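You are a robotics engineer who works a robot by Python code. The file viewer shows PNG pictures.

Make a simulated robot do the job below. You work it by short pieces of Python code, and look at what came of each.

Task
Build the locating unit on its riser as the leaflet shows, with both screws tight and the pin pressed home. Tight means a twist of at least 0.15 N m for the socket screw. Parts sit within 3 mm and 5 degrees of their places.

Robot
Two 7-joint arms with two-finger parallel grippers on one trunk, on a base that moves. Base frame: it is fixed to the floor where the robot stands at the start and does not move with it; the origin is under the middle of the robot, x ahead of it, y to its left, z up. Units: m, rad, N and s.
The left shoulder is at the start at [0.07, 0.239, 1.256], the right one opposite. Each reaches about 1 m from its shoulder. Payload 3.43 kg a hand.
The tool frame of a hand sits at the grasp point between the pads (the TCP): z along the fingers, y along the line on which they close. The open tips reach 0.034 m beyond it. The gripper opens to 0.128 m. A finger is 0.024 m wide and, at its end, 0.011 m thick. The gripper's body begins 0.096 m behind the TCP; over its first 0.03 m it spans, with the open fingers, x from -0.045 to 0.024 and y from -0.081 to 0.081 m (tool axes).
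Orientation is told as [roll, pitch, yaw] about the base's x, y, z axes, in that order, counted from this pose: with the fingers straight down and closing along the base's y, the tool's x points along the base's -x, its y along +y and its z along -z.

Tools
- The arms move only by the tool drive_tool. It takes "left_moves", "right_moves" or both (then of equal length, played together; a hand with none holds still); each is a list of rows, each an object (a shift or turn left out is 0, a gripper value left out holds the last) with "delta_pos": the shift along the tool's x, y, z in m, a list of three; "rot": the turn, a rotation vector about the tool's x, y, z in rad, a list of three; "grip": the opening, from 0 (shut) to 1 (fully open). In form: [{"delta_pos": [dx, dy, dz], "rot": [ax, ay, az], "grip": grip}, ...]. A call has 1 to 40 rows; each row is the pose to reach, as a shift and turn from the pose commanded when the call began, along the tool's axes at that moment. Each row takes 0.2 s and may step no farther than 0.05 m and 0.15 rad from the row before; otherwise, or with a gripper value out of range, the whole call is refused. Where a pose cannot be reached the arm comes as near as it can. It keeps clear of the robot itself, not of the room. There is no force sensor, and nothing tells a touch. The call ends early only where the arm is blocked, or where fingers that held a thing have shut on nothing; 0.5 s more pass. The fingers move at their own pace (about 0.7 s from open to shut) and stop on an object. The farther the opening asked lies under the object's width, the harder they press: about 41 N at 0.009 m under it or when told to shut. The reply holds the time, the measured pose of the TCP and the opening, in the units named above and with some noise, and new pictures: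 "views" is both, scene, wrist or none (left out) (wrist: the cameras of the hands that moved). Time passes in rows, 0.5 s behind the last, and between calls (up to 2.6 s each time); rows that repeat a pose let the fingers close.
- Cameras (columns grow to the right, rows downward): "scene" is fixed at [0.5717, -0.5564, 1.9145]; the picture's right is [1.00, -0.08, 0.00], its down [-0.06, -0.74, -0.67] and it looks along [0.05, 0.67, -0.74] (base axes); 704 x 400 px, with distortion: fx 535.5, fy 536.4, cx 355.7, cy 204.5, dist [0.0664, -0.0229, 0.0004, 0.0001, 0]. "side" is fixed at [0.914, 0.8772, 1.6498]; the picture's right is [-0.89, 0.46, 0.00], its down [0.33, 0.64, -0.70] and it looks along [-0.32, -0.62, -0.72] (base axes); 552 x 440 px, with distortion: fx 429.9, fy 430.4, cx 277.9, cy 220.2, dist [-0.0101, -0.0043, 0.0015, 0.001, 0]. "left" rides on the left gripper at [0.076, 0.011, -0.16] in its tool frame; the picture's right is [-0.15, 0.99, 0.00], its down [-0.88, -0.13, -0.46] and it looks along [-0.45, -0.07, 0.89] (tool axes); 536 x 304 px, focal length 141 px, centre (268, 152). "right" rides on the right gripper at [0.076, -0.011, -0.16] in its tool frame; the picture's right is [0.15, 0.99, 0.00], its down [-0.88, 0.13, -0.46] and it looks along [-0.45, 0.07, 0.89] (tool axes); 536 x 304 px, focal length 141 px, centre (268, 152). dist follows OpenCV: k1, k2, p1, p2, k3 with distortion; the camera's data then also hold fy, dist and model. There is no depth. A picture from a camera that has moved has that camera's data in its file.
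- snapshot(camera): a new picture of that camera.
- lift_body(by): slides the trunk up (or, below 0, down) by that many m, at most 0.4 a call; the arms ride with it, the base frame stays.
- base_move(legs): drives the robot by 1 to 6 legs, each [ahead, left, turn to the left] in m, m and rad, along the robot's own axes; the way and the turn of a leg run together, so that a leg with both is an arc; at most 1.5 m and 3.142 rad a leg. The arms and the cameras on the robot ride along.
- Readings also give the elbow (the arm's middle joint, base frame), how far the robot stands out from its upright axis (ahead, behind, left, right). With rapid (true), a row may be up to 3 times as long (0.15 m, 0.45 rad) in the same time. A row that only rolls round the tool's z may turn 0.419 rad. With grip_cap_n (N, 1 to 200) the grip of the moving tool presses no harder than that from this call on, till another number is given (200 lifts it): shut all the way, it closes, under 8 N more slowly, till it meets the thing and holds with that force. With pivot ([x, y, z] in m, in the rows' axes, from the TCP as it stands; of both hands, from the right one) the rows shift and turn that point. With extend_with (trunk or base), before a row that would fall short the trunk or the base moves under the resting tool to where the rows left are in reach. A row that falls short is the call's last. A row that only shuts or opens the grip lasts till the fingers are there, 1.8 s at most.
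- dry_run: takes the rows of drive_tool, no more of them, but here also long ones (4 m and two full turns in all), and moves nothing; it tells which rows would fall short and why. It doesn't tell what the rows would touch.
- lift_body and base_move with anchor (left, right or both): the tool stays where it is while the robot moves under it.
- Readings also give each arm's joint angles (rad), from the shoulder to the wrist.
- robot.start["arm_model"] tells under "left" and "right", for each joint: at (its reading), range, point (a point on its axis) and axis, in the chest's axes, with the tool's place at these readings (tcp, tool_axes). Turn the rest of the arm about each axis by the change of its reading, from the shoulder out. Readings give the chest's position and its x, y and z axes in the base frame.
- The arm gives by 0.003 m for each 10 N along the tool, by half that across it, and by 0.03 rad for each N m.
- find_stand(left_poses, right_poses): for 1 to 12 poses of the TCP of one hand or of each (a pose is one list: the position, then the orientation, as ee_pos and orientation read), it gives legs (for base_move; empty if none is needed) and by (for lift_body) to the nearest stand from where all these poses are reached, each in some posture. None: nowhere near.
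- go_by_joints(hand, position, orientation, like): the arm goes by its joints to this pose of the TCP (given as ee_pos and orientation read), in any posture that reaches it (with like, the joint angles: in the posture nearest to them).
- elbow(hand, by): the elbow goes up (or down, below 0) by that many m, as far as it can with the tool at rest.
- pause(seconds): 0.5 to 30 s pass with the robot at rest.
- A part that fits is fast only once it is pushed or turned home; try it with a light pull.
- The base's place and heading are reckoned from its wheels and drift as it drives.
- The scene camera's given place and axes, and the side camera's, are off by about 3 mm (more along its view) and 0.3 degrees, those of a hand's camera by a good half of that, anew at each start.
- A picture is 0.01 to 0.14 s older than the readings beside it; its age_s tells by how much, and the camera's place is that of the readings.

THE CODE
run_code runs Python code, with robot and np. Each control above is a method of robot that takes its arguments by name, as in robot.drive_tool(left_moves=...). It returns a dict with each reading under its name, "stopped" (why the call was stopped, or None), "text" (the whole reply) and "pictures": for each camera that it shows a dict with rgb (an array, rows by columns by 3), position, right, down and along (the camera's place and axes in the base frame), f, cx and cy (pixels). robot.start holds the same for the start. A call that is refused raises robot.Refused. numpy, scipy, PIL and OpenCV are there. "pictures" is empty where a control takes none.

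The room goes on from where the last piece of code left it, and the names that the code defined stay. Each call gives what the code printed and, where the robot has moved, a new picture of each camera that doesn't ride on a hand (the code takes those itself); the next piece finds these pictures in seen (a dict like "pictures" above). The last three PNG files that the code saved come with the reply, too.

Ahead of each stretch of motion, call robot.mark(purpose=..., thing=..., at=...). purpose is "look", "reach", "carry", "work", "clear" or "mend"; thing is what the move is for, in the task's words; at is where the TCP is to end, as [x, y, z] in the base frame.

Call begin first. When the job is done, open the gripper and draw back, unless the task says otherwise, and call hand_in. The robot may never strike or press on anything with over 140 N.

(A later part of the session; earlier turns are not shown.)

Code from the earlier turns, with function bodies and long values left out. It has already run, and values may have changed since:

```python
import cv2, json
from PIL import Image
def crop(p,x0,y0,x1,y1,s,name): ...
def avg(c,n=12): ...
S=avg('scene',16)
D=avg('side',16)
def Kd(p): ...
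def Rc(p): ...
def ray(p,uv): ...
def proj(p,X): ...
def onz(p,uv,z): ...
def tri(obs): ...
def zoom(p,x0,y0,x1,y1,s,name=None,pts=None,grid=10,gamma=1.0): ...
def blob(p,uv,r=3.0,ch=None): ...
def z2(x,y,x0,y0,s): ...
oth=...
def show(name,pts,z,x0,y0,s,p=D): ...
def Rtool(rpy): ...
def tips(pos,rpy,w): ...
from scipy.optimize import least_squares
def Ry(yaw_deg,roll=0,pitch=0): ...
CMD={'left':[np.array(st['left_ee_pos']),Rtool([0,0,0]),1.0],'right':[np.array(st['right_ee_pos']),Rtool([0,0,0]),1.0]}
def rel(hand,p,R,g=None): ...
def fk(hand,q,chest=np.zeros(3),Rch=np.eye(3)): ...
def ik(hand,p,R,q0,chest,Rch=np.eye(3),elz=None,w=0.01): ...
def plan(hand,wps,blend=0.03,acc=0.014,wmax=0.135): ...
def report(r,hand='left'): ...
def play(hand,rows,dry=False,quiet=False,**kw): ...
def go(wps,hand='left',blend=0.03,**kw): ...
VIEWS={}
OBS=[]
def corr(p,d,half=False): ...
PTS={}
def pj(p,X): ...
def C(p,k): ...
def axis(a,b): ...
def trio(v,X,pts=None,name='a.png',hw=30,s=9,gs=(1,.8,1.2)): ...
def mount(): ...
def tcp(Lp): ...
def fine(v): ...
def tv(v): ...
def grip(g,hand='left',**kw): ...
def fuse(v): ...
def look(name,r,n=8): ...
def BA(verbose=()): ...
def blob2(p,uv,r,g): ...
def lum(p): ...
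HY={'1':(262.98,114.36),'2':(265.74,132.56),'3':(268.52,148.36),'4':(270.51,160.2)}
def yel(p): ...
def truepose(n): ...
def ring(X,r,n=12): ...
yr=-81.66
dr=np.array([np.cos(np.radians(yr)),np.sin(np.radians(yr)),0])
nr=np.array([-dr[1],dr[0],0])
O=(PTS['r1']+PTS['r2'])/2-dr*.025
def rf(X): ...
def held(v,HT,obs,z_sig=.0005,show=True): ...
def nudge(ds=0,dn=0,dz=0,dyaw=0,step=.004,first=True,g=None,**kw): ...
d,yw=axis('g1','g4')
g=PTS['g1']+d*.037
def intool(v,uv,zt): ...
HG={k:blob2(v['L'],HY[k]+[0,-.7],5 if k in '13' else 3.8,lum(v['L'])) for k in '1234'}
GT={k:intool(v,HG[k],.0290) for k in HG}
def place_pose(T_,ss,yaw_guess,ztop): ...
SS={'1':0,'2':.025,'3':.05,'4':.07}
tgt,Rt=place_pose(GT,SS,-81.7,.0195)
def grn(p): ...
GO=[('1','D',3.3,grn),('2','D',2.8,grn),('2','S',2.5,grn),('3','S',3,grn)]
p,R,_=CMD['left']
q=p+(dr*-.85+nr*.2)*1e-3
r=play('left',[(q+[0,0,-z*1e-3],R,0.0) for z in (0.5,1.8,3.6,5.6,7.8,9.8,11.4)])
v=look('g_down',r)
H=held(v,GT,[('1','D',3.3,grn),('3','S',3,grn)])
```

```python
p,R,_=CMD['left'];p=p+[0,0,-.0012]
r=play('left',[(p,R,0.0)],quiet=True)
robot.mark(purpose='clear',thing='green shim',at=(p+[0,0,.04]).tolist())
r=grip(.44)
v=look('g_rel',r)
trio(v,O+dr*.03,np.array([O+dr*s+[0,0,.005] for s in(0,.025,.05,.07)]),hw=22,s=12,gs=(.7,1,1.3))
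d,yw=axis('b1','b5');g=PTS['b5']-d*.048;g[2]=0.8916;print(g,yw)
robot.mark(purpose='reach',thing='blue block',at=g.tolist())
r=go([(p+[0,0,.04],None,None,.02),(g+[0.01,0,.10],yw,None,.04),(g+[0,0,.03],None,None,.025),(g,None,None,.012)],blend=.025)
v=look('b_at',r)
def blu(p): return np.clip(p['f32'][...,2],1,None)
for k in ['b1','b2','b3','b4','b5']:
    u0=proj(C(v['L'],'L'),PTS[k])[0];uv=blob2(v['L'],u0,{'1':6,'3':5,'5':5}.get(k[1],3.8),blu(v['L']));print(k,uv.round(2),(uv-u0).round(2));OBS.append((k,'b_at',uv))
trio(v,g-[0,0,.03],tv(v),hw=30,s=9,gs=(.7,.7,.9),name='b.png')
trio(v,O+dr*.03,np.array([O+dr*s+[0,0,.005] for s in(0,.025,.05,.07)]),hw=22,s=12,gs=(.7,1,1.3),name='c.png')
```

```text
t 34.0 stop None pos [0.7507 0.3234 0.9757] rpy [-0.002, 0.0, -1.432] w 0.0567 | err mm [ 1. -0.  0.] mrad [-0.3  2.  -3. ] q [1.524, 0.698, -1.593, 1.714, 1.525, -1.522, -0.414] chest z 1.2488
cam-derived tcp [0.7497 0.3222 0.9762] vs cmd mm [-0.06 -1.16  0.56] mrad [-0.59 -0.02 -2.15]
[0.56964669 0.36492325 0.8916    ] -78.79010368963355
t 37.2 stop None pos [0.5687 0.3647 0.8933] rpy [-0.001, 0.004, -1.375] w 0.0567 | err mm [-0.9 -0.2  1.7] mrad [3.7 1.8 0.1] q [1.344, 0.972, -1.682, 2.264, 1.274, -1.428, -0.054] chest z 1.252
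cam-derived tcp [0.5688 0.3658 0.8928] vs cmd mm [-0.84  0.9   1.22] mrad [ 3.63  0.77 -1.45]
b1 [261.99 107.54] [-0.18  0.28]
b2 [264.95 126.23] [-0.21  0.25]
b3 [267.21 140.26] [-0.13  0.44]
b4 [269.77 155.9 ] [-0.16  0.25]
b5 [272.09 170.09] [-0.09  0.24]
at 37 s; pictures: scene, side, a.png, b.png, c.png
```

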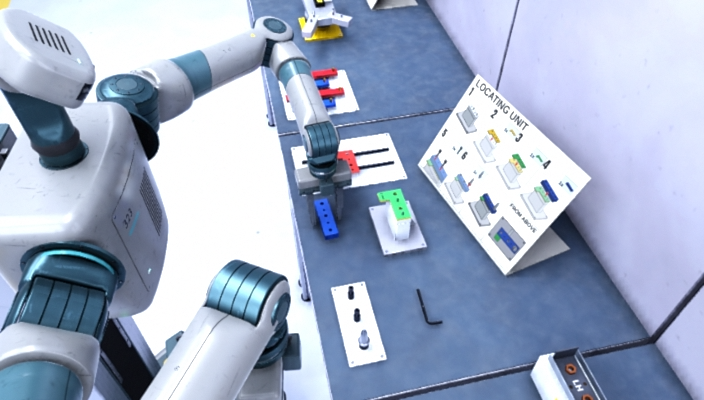

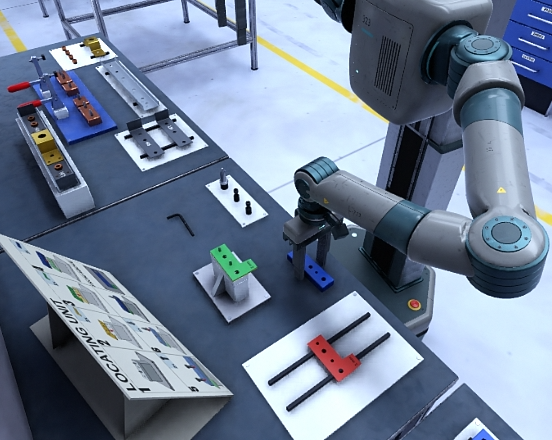

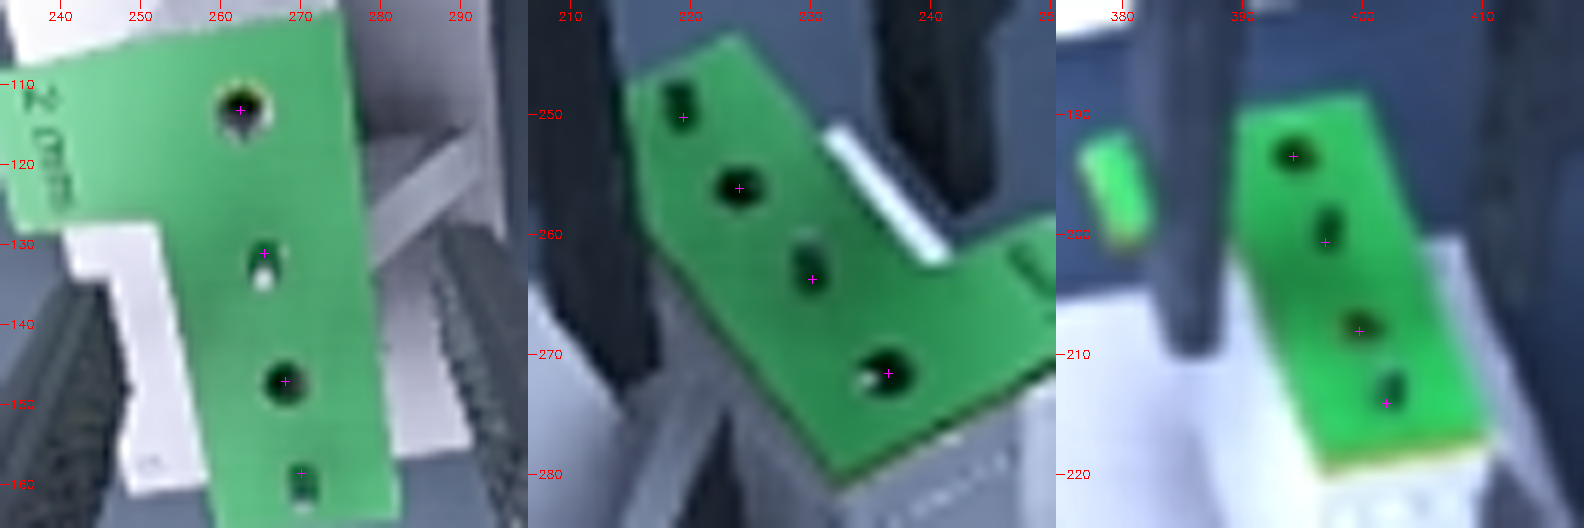

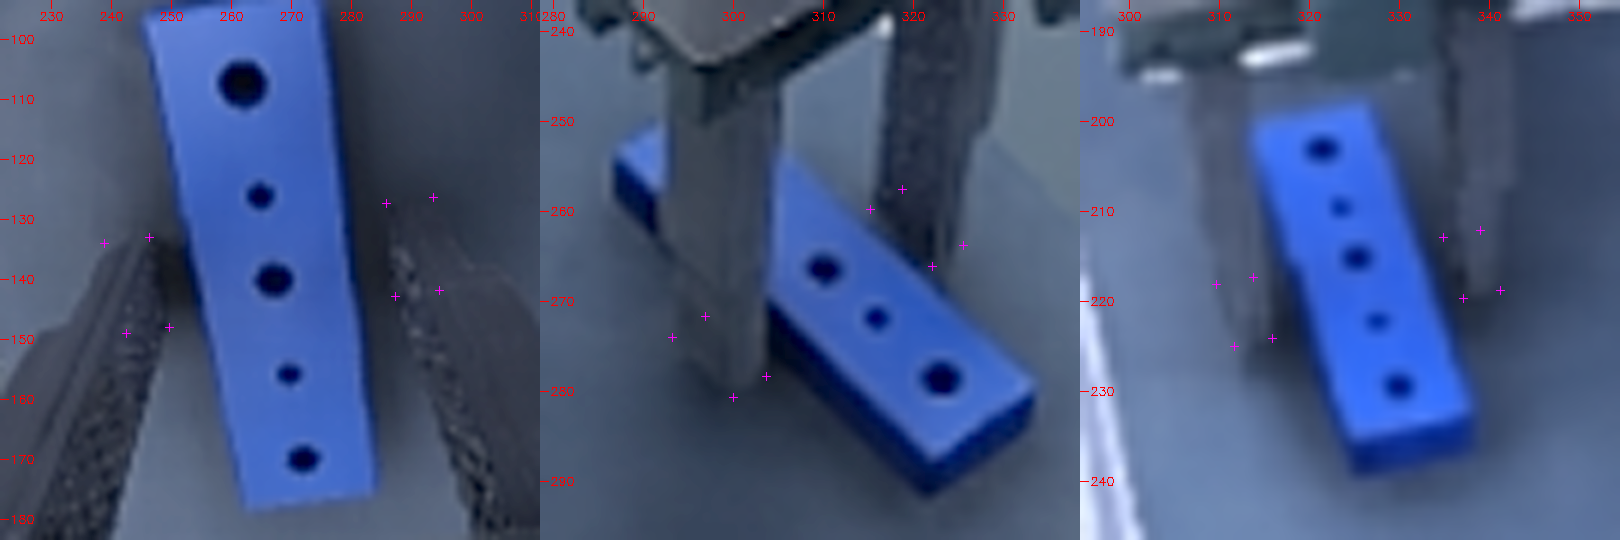

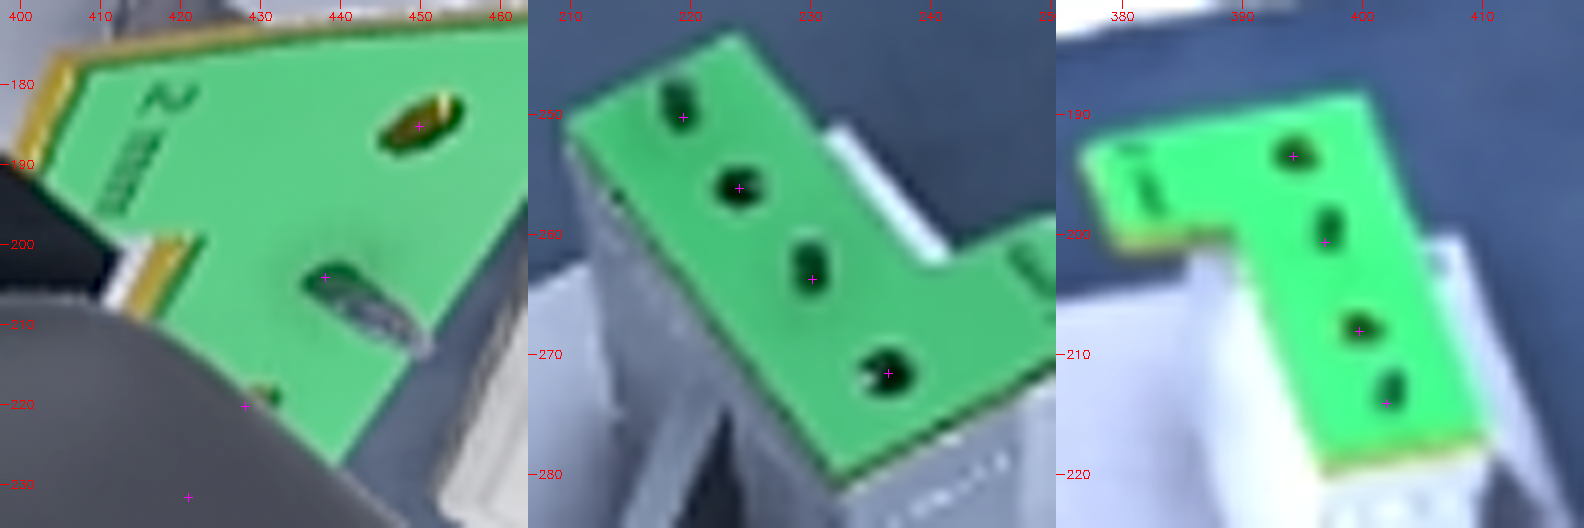

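```python
cD=C(D,'D');Xc=onz(cD,z2(1101,423,185,235,8),.8696);print([ (t,((proj(cD,Xc-[0,0,t*1e-3])[0]-[185,235]+.5)*8).round(0)) for t in (15,16,18,20)])
r=grip(0.0,grip_cap_n=35)
assert 0.029<r['left_grip_width']<0.04
v=look('b_grip',r)
HB={k[1]:blob2(v['L'],uv,{'1':6,'3':5,'5':5}.get(k[1],3.8),blu(v['L'])) for k,n,uv in OBS if n=='b_at'}
BT={k:intool(v,HB[k],.0229) for k in HB};print({k:(x*1e3).round(2) for k,x in BT.items()})
SB={'5':0,'4':.025,'3':.05,'2':.07,'1':.094}
tgt,Rt=place_pose(BT,SB,98.3,.0365)
robot.mark(purpose='carry',thing='blue block',at=[tgt[0],tgt[1],0.984])
m1=g+[0.0,0,.045];m2=g*.62+tgt*.38;m2[2]=1.025;m3=tgt+[0,0,.026]
rows=plan('left',[(m1,-72,None,.02),(m2,10,None,.04),(m3,Rt,None,.035),(tgt,Rt,None,.009)],blend=.02,wmax=.145)
r=play('left',rows,dry=True)
assert 'every row' in r['text']
r=play('left',rows)
v=look('b_hov',r)
for k in '135': print(k,(blob2(v['L'],HB[k],5.5,blu(v['L']))-HB[k]).round(2))
p,R=tcp(v['L'])
trio(v,p+R@BT['3'],np.array([p+R@BT[k] for k in BT]),hw=26,s=10,gs=(.8,.8,1))
```

```text
[(15, array([1097.,  455.])), (16, array([1097.,  457.])), (18, array([1096.,  461.])), (20, array([1096.,  465.]))]
t 38.2 stop None pos [0.569  0.3645 0.8936] rpy [-0.003, 0.005, -1.375] w 0.0357 | err mm [-0.6 -0.4  2. ] mrad [4.3 3.9 0.2] q [1.344, 0.97, -1.681, 2.26, 1.279, -1.429, -0.056] chest z 1.252
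cam-derived tcp [0.5694 0.3647 0.8917] vs cmd mm [-0.23 -0.24  0.09] mrad [ 5.27  2.28 -0.87]
{'1': array([45.63, -0.29, 22.9 ]), '2': array([21.57, -0.31, 22.9 ]), '3': array([ 1.47, -0.33, 22.9 ]), '4': array([-23.37,  -0.14,  22.9 ]), '5': array([-48.57,  -0.24,  22.9 ])}
yaw 98.27236780339356 p [0.7508 0.3114 0.9992]
28 rows every row is in reach
t 44.3 stop None pos [0.7502 0.3123 0.9987] rpy [-0.004, -0.005, 1.715] w 0.0361 | err mm [-0.6  0.9 -0.5] mrad [ 5.5 -3.2 -0.2] q [1.529, 0.677, -1.541, 1.719, 1.531, -1.578, 2.758] chest z 1.2495
cam-derived tcp [0.7501 0.3114 0.9988] vs cmd mm [-0.7  -0.   -0.39] mrad [ 5.19 -2.95 -1.82]
1 [-0.24  1.76]
3 [ 0.12 -0.04]
5 [0.   0.02]
at 44 s; pictures: scene, side, a.png
```

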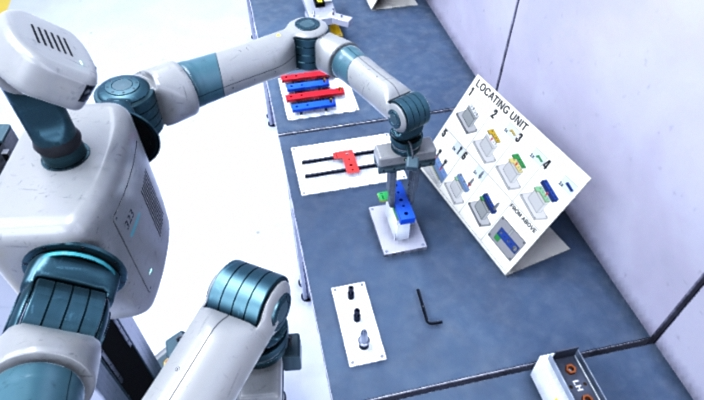

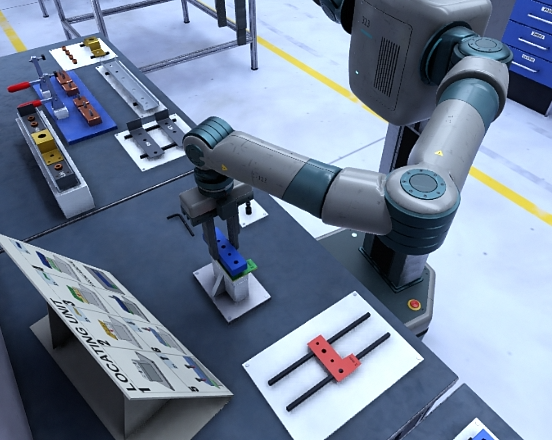

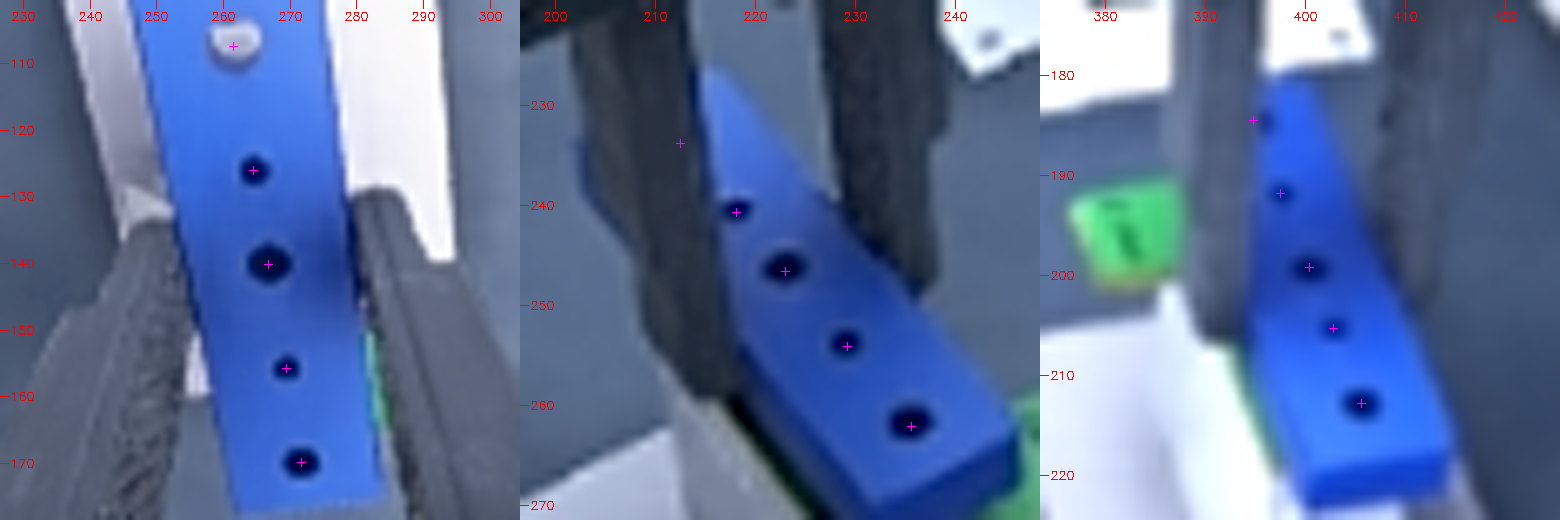

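```python
BO=[('5','D',3.3,blu),('4','D',2.8,blu),('3','D',3.3,blu),('1','S',3.3,blu),('2','S',2.5,blu),('3','S',3,blu)]
H=held(v,BT,BO)
```

```text
pose corr [-0.09 -0.66  0.31  0.02] res [-0.   0.3  0.4 -0.3 -1.   0.3  0.3 -0.2 -1.6  1.9  0.  -1.1]
1 [94.32 -0.5  36.36]
2 [70.26 -0.43 36.47]
3 [50.16 -0.36 36.55]
4 [25.31 -0.51 36.66]
5 [ 0.12 -0.36 36.76]
at 44 s; pictures: none, as the robot has not moved
```

```python
p,R,_=CMD['left'];q=p+(dr*-.15+nr*.35)*1e-3
r=play('left',[(q+[0,0,-z*1e-3],R,0.0) for z in (1.5,4,6,8,10.5,13,15.2,16.8)])
v=look('b_down',r)
H=held(v,BT,BO)
for k in '35': print(k,(blob2(v['L'],HB[k],5.5,blu(v['L']))-HB[k]).round(2))
trio(v,H['3'],None,hw=26,s=10,gs=(.8,.8,1))
```

```text
t 46.2 stop None pos [0.7512 0.3114 0.9867] rpy [-0.002, 0.004, 1.716] w 0.0361 | err mm [ 0.1 -0.2  4.3] mrad [-3.7 -2.6  0.8] q [1.508, 0.677, -1.543, 1.709, 1.52, -1.56, 2.747] chest z 1.2496
cam-derived tcp [0.7513 0.3119 0.988 ] vs cmd mm [0.17 0.27 5.62] mrad [-2.5  -3.09 -1.44]
pose corr [-0.3  -0.45  2.81  0.91] res [ 0.   0.4 -0.3  0.7 -0.3 -0.5 -0.3  0.2 -0.8  1.3  0.2 -1.4]
1 [94.39  0.11 25.49]
2 [70.33  0.15 25.41]
3 [50.23  0.18 25.35]
4 [25.39 -0.   25.28]
5 [ 0.2   0.11 25.2 ]
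3 [ 0.13 -0.02]
5 [ 0. -0.]
at 46 s; pictures: scene, side, a.png
```

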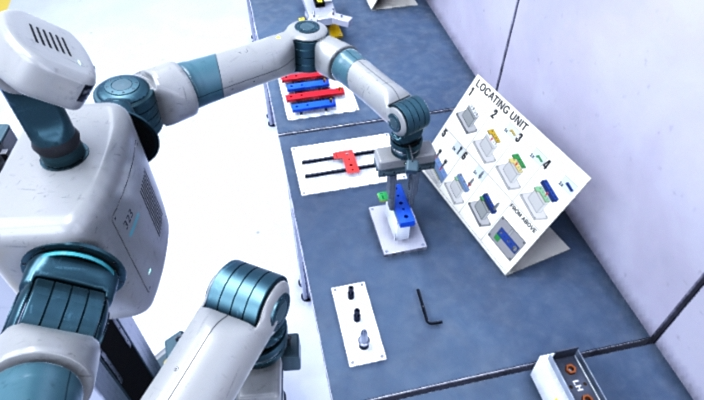

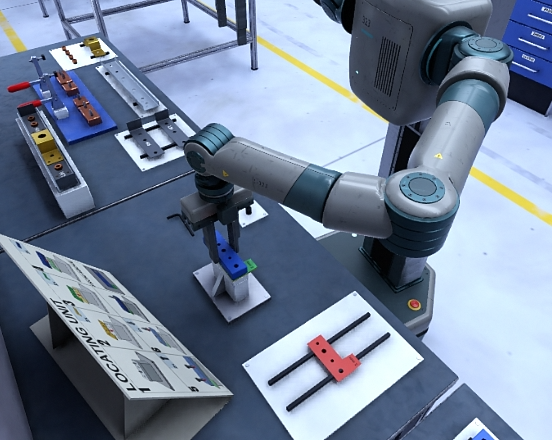

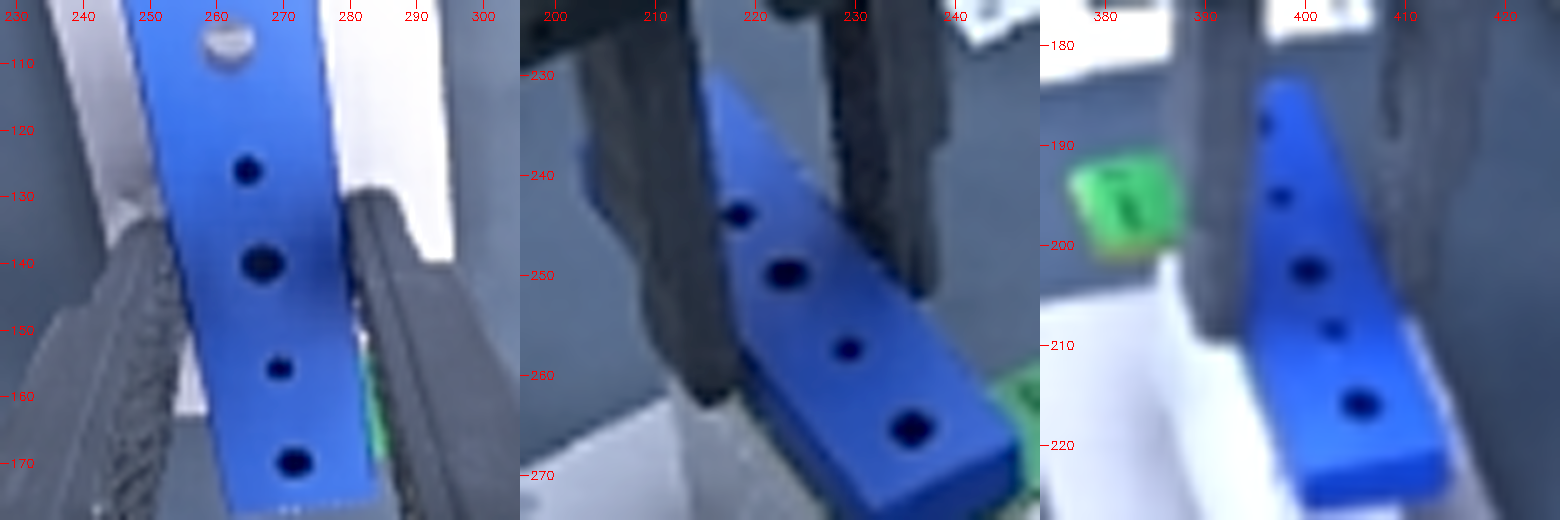

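```python
cs=np.array([O+dr*s+nr*n+[0,0,z] for s,n in[(-.0135,.0175),(-.0135,-.0175)] for z in (.005,.0093,.0253)])
a=np.hstack([zoom(v['D'],208,255,258,295,16,pts=proj(cD,cs),gamma=.55),zoom(VIEWS['b_hov']['D'],208,255,258,295,16,gamma=.55)]);Image.fromarray(a).save('a.png')
zoom(v['L'],100,0,436,200,4,'b.png',grid=20)
```

```text
at 46 s; pictures: a.png, b.png
```

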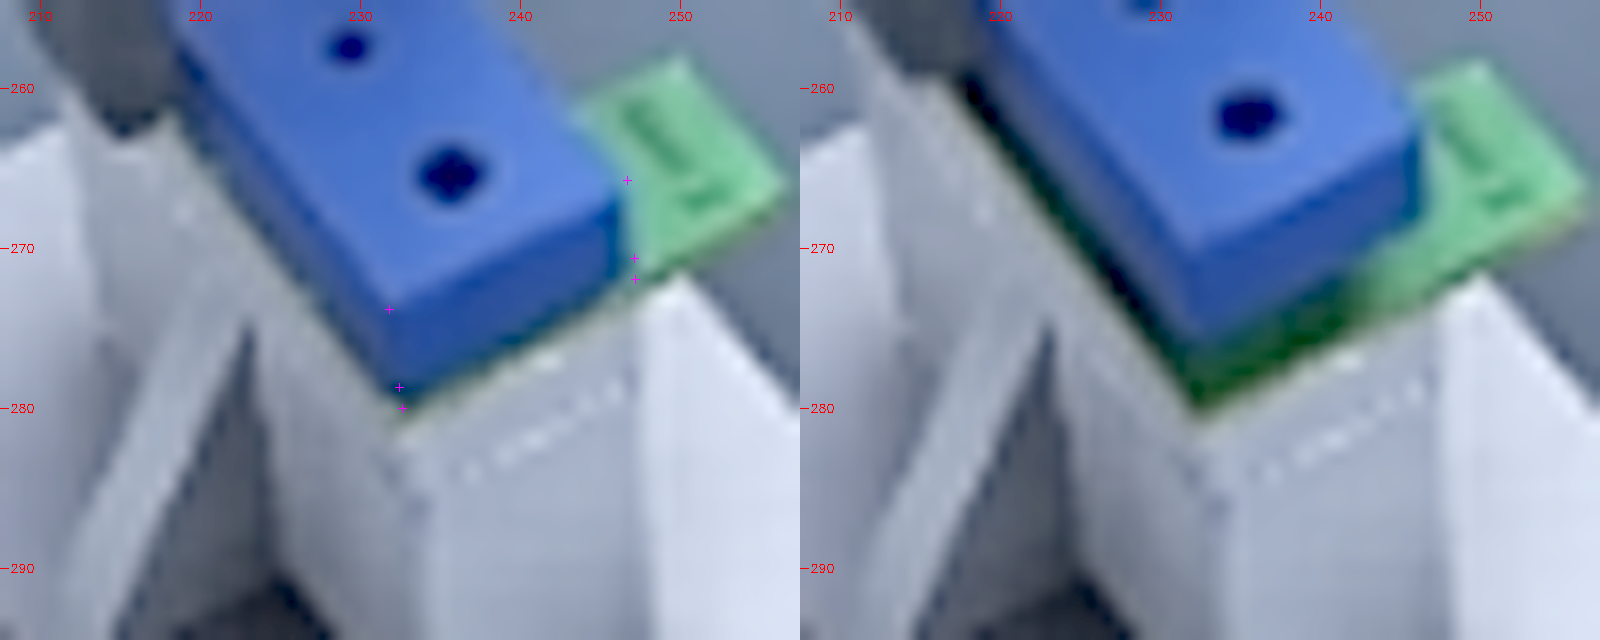

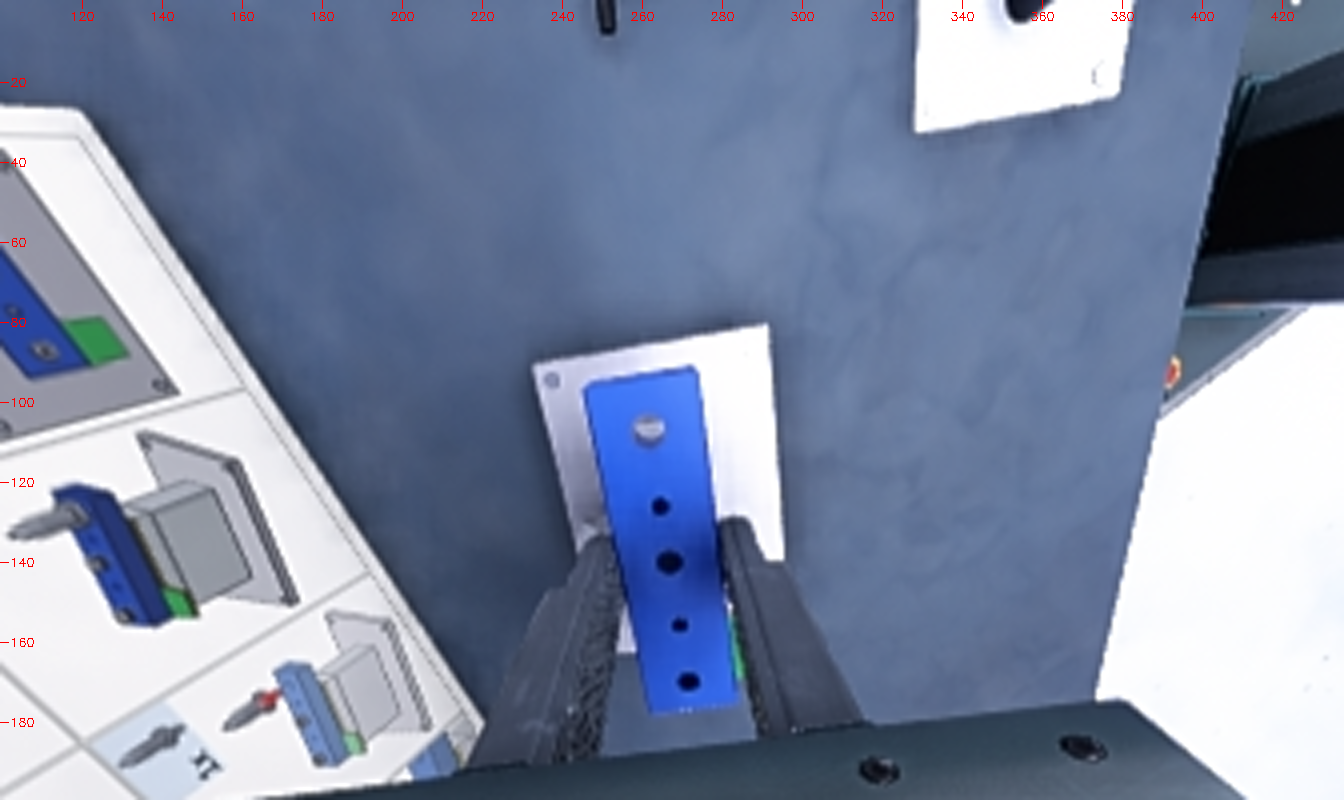

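```python
cS,cD=C(S,'S'),C(D,'D')
for k in ['screwA top','screwB top','pin top','tray c1','tray c3','key long end','key short end']:
    print(k,tri([(cS,oth[k][0]),(cD,oth[k][1])]))
SA=tri([(cS,(350.5,287.2)),(cD,(247.6,202.1))])[0];SBt=tri([(cS,(356.5,309.4)),(cD,(235.4,189.3))])[0];print(SA,SBt)
p,R,_=CMD['left']
robot.mark(purpose='clear',thing='blue block',at=(p+[0,0,.045]).tolist())
r=play('left',[(p+[0,0,.0045],R,0.0),(p+[0,0,.0045],R,0.40)],quiet=True)
g=np.array([SA[0],SA[1],SA[2]+.034+.018])
robot.mark(purpose='reach',thing='first socket screw',at=[SA[0],SA[1],SA[2]+.027])
r=go([(p+[0,0,.045],None,None,.02),(g+[0,0,.045],53,.25,.04),(g,53,.22,.015)],blend=.025)
v=look('sA_up',r)
trio(v,SA,np.array([SA,SBt]),hw=22,s=12,gs=(.6,.6,.8))
zoom(v['L'],140,0,400,200,5,'b.png',grid=20,gamma=.7)
trio(v,O+dr*.045,np.array([O+dr*s+[0,0,.025] for s in(0,.025,.05,.07,.094)]),hw=28,s=9,gs=(.7,.7,1),name='c.png')
```

```text
screwA top (array([0.61740434, 0.12706432, 0.89197782]), [array([0.09, 0.02]), array([ 0.08, -0.02])])
screwB top (array([0.62628765, 0.06760717, 0.89263   ]), [array([-0.13, -0.03]), array([-0.11,  0.02])])
pin top (array([0.63588498, 0.00210907, 0.92057482]), [array([0.05, 0.01]), array([ 0.04, -0.01])])
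tray c1 (array([0.57227175, 0.15594306, 0.85296821]), [array([0.12, 0.03]), array([ 0.1 , -0.03])])
tray c3 (array([ 0.68273   , -0.0305917 ,  0.85295256]), [array([0.04, 0.01]), array([ 0.03, -0.  ])])
key long end (array([0.77464296, 0.13621534, 0.85233375]), [array([-0.14, -0.02]), array([-0.13,  0.02])])
key short end (array([0.81445402, 0.04743312, 0.85339639]), [array([-0.1 , -0.01]), array([-0.09,  0.01])])
[0.6175668  0.12725108 0.89139805] [0.62650668 0.06845857 0.89237694]
t 50.1 stop None pos [0.6174 0.1265 0.943 ] rpy [0.002, 0.0, 0.929] w 0.028 | err mm [-0.2 -0.8 -0.4] mrad [1.2 1.6 4. ] q [1.45, 0.367, -1.616, 1.99, 1.429, -1.536, 2.557] chest z 1.2495
cam-derived tcp [0.617  0.1258 0.9443] vs cmd mm [-0.54 -1.43  0.86] mrad [ 1.25  0.16 -0.27]
at 50 s; pictures: scene, side, a.png, b.png, c.png
```

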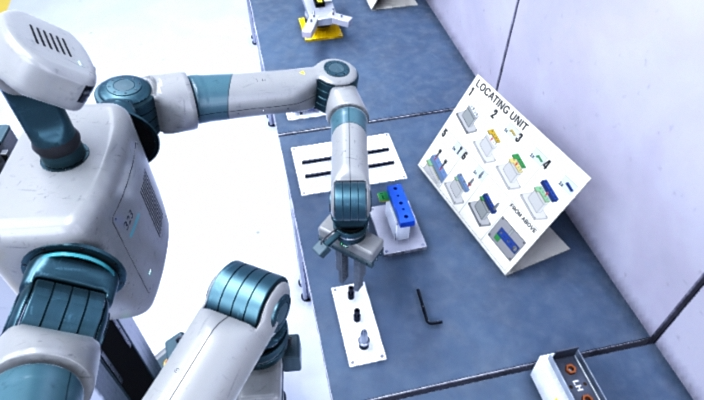

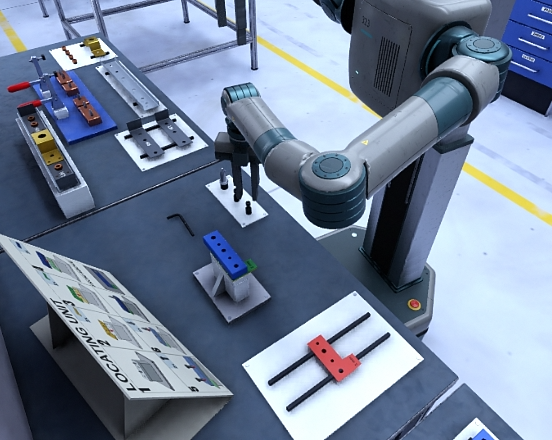

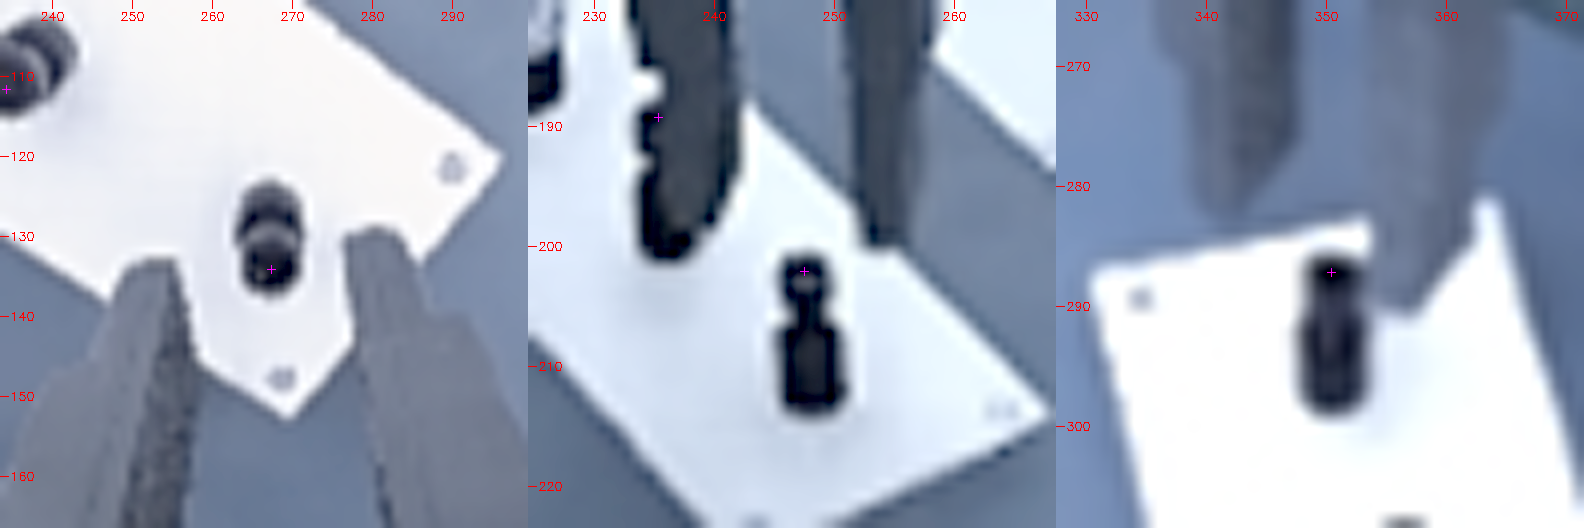

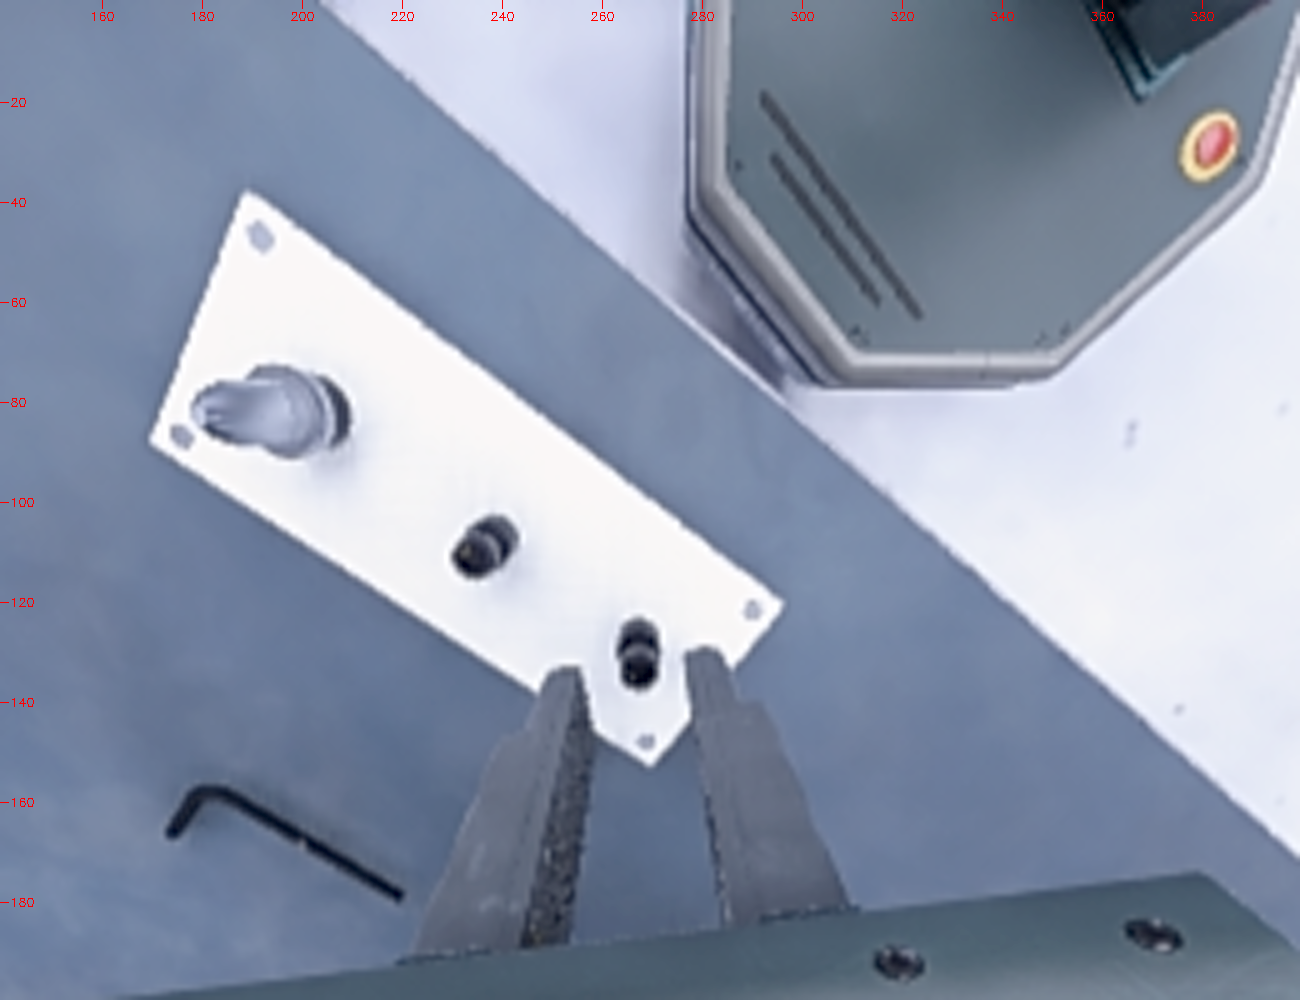

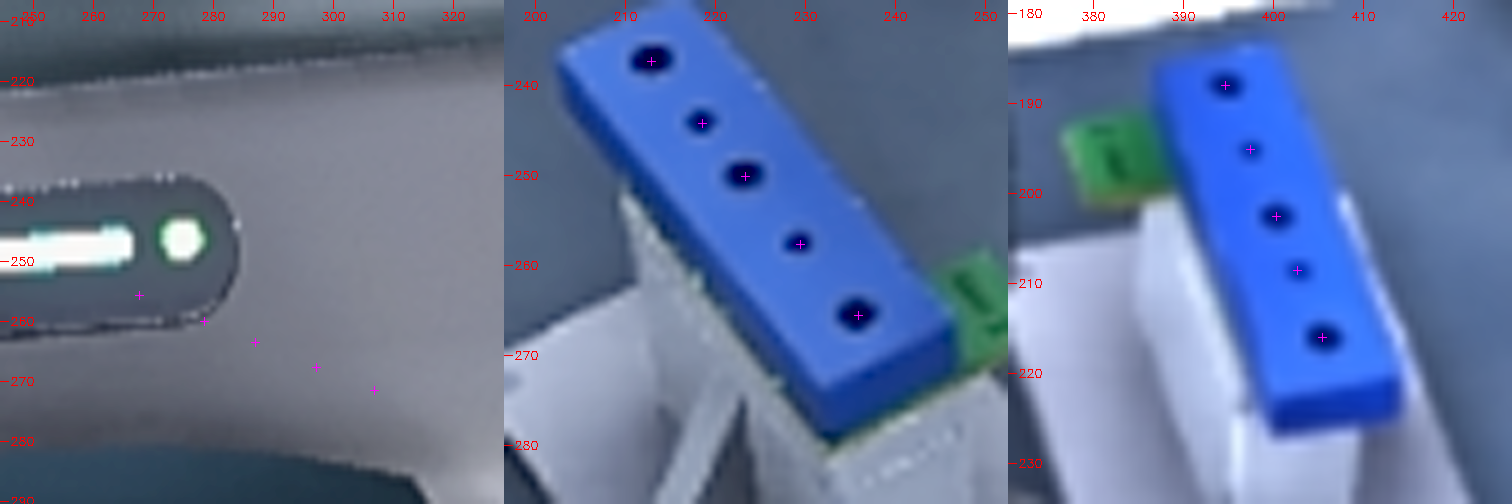

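```python
from scipy.spatial import ConvexHull
from scipy.ndimage import gaussian_filter
def cyl(a,b,r,r2=None,n=28):
    a=np.array(a);b=np.array(b);d=(b-a)/np.linalg.norm(b-a);u=np.cross(d,[1,0,0.01]);u/=np.linalg.norm(u);w=np.cross(d,u)
    t=np.arange(n)*2*np.pi/n;c=np.outer(np.cos(t),u)+np.outer(np.sin(t),w)
    return np.vstack([a+r*c,b+(r if r2 is None else r2)*c])
def sil(cam,shapes,box,ss=3,blur=.5,grow=0):
    x0,y0,x1,y1=box;xs=x0-.5+(np.arange((x1-x0)*ss)+.5)/ss;ys=y0-.5+(np.arange((y1-y0)*ss)+.5)/ss
    XX,YY=np.meshgrid(xs,ys);Q=np.stack([XX,YY,np.ones_like(XX)],-1);sd=np.full(XX.shape,1e3)
    for sh in shapes:
        h=ConvexHull(proj(cam,sh));sd=np.minimum(sd,(Q@h.equations.T).max(-1))
    m=np.clip(.5-(sd-grow)*ss,0,1);m=gaussian_filter(m,blur*ss,mode='nearest')
    return m.reshape(y1-y0,ss,x1-x0,ss).mean((1,3))
def dark(p,box,lo=None,hi=None):
    x0,y0,x1,y1=box;g=lum(p)[y0:y1,x0:x1];hi=np.percentile(g,75) if hi is None else hi;lo=np.percentile(g,12) if lo is None else lo
    return np.clip((hi-g)/(hi-lo),0,1)
cL=C(v['L'],'L')
data=[(cD,dark(D,(242,198,254,217)),(242,198,254,217)),(cS,dark(v['S'],(345,284,353,302)),(345,284,353,302)),(cL,dark(v['L'],(259,120,275,141)),(259,120,275,141))]
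zt=.8532
def shapes(x,off=np.zeros(3)):
    c=np.array([x[0],x[1],0])+off;c2=c+[x[8],x[9],0];Z=np.array([0,0,1.])
    return [cyl(c+Z*x[2],c+Z*(x[2]-x[4]),x[3]),cyl(c+Z*x[2],c2+Z*zt,x[5]),cyl(c2+Z*zt,c2+Z*x[7],x[6])]
def f(x):
    r=[(sil(c,shapes(x,np.array([x[10],x[11],0])*(i==2)),b,grow=x[12]*(i==1))-d).ravel() for i,(c,d,b) in enumerate(data)]
    return np.r_[np.concatenate(r),x[8:12]*100]
x0=np.array([SA[0],SA[1],SA[2],.0053,.006,.003,.007,.875,0,0,0,0,0])
s=least_squares(f,x0,x_scale=[.001]*12+[.3],diff_step=None);print((s.x*1e3).round(2));XS=s.x
p,R=tcp(v['L']);print('head in tool',(R.T@(XS[:3]+[XS[10],XS[11],0]-p)*1e3).round(2),'hand',p.round(4))
im=np.hstack([np.pad(np.vstack([d,sil(c,shapes(XS,np.array([XS[10],XS[11],0])*(i==2)),b)]),((0,44-2*d.shape[0]),(0,1))) for i,(c,d,b) in enumerate(data)])
Image.fromarray(cv2.resize((255-im*255).astype(np.uint8),None,fx=14,fy=14,interpolation=cv2.INTER_NEAREST)).save('a.png')
BH={}
for k,s_ in SB.items():
    X=O+dr*s_+[0,0,.025];rr={'1':3.8,'3':3.3,'5':3.3}.get(k,2.7)
    BH[k],e=tri([(c,blob2(v[n],pj(c,X),rr,blu(v[n]))) for c,n in[(cS,'S'),(cD,'D')]]);print(k,rf(BH[k]),e)
```

```text
[ 6.1736e+02  1.2679e+02  8.9090e+02  5.9700e+00  6.2500e+00  4.4300e+00
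  7.4500e+00  8.7114e+02  3.4000e-01  1.9000e-01  5.4000e-01  6.5000e-01
 -2.4758e+02]
head in tool [-0.95 -0.   52.64] hand [0.6174 0.1266 0.9435]
5 [ 0.36  0.03 25.07] [array([0., 0.]), array([ 0.01, -0.  ])]
4 [25.47 -0.03 25.28] [array([0.04, 0.01]), array([ 0.05, -0.01])]
3 [50.35  0.07 25.11] [array([0.01, 0.  ]), array([ 0.01, -0.  ])]
2 [70.42  0.16 25.19] [array([-0.07, -0.01]), array([-0.08,  0.02])]
1 [9.419e+01 1.000e-02 2.519e+01] [array([-0.09, -0.01]), array([-0.09,  0.02])]
at 50 s; pictures: a.png
```

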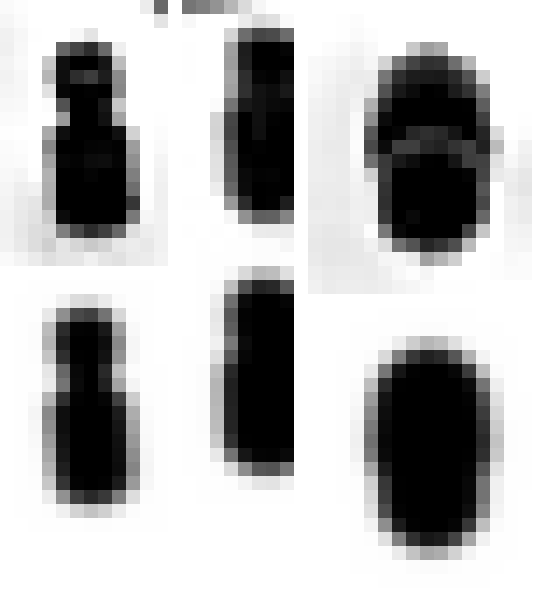

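```python
p,R,_=CMD['left'];g=p+R@np.array([-.0004,0,0]);g[2]=0.918
r=go([(g,None,.2,.01)])
v=look('sA_at',r)
p,R=tcp(v['L'])
trio(v,XS[:3],np.vstack([tv(v),ring(p+R@[0,0,.027],.0065)]),hw=16,s=16,gs=(.6,.6,.8))
```

```text
t 51.3 stop None pos [0.6181 0.1273 0.9187] rpy [0.0, -0.001, 0.926] w 0.028 | err mm [ 0.3 -0.3  0.7] mrad [ 0.8 -0.6  1. ] q [1.41, 0.365, -1.641, 1.976, 1.381, -1.515, 2.546] chest z 1.2495
cam-derived tcp [0.6167 0.1271 0.9186] vs cmd mm [-1.12 -0.46  0.61] mrad [ 2.36  0.35 -0.03]
at 51 s; pictures: scene, side, a.png
```

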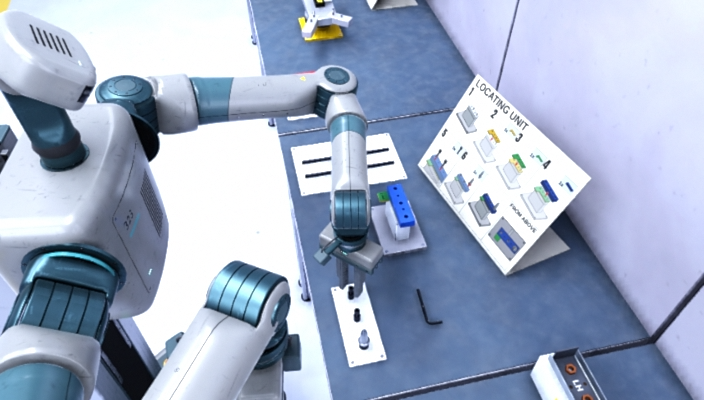

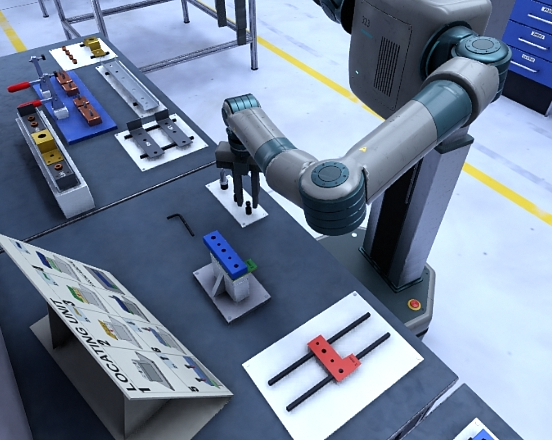

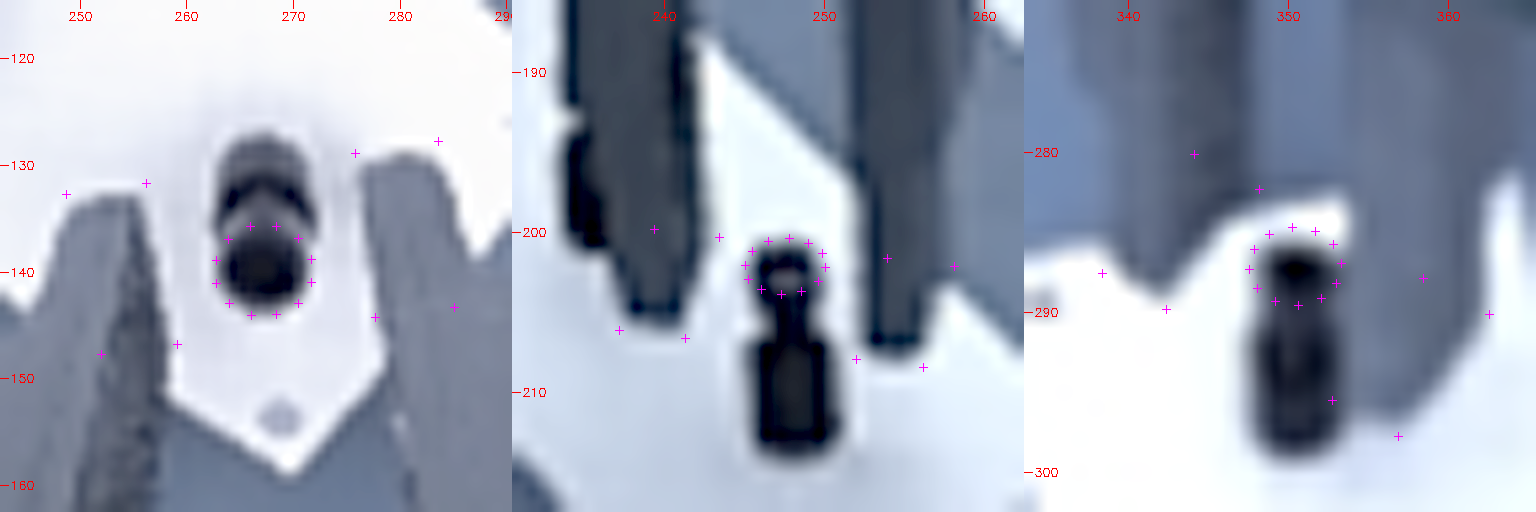

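```python
r=grip(0.0,grip_cap_n=200)
assert 0.007<r['left_grip_width']<0.016
v=look('sA_grip',r)
p,R,_=CMD['left']
H1=O+[0,0,.025]+dr*.0001;H2=O+dr*.0501+[0,0,.025];H3=BH['1'].copy()
tgt=H1+[0,0,.076]
robot.mark(purpose='carry',thing='first socket screw',at=[H1[0],H1[1],1.005])
m1=p+[0,0,.05];m2=p*.55+tgt*.45;m2[2]=1.055
rows=plan('left',[(m1,None,None,.018),(m2,78,None,.04),(tgt+[0,0,.018],108,None,.035),(tgt,108,None,.01)],blend=.02)
r=play('left',rows,dry=True);assert 'every row' in r['text']
r=play('left',rows)
v=look('sA_hov',r);p,R=tcp(v['L'])
trio(v,p+R@[0,0,.05],np.array([p+R@[0,0,.027],p+R@[0,0,.065],H1]),hw=16,s=16,gs=(.6,.6,.8))
```

```text
t 51.9 stop None pos [0.6182 0.1274 0.9186] rpy [0.002, -0.001, 0.926] w 0.0119 | err mm [ 0.4 -0.2  0.6] mrad [2. 1. 1.] q [1.41, 0.365, -1.641, 1.974, 1.382, -1.515, 2.546] chest z 1.2495
cam-derived tcp [0.6167 0.1273 0.9186] vs cmd mm [-1.09 -0.31  0.6 ] mrad [ 3.29  1.41 -0.07]
15 rows every row is in reach
t 55.5 stop None pos [0.7444 0.3595 1.0412] rpy [-0.002, -0.004, 1.885] w 0.0119 | err mm [0.4 0.2 0.4] mrad [ 4.4 -0.7  0. ] q [1.592, 0.771, -1.517, 1.738, 1.592, -1.637, 2.855] chest z 1.2481
cam-derived tcp [0.7444 0.3589 1.0415] vs cmd mm [ 0.38 -0.34  0.7 ] mrad [ 5.49 -2.51 -2.15]
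at 55 s; pictures: scene, side, a.png
```

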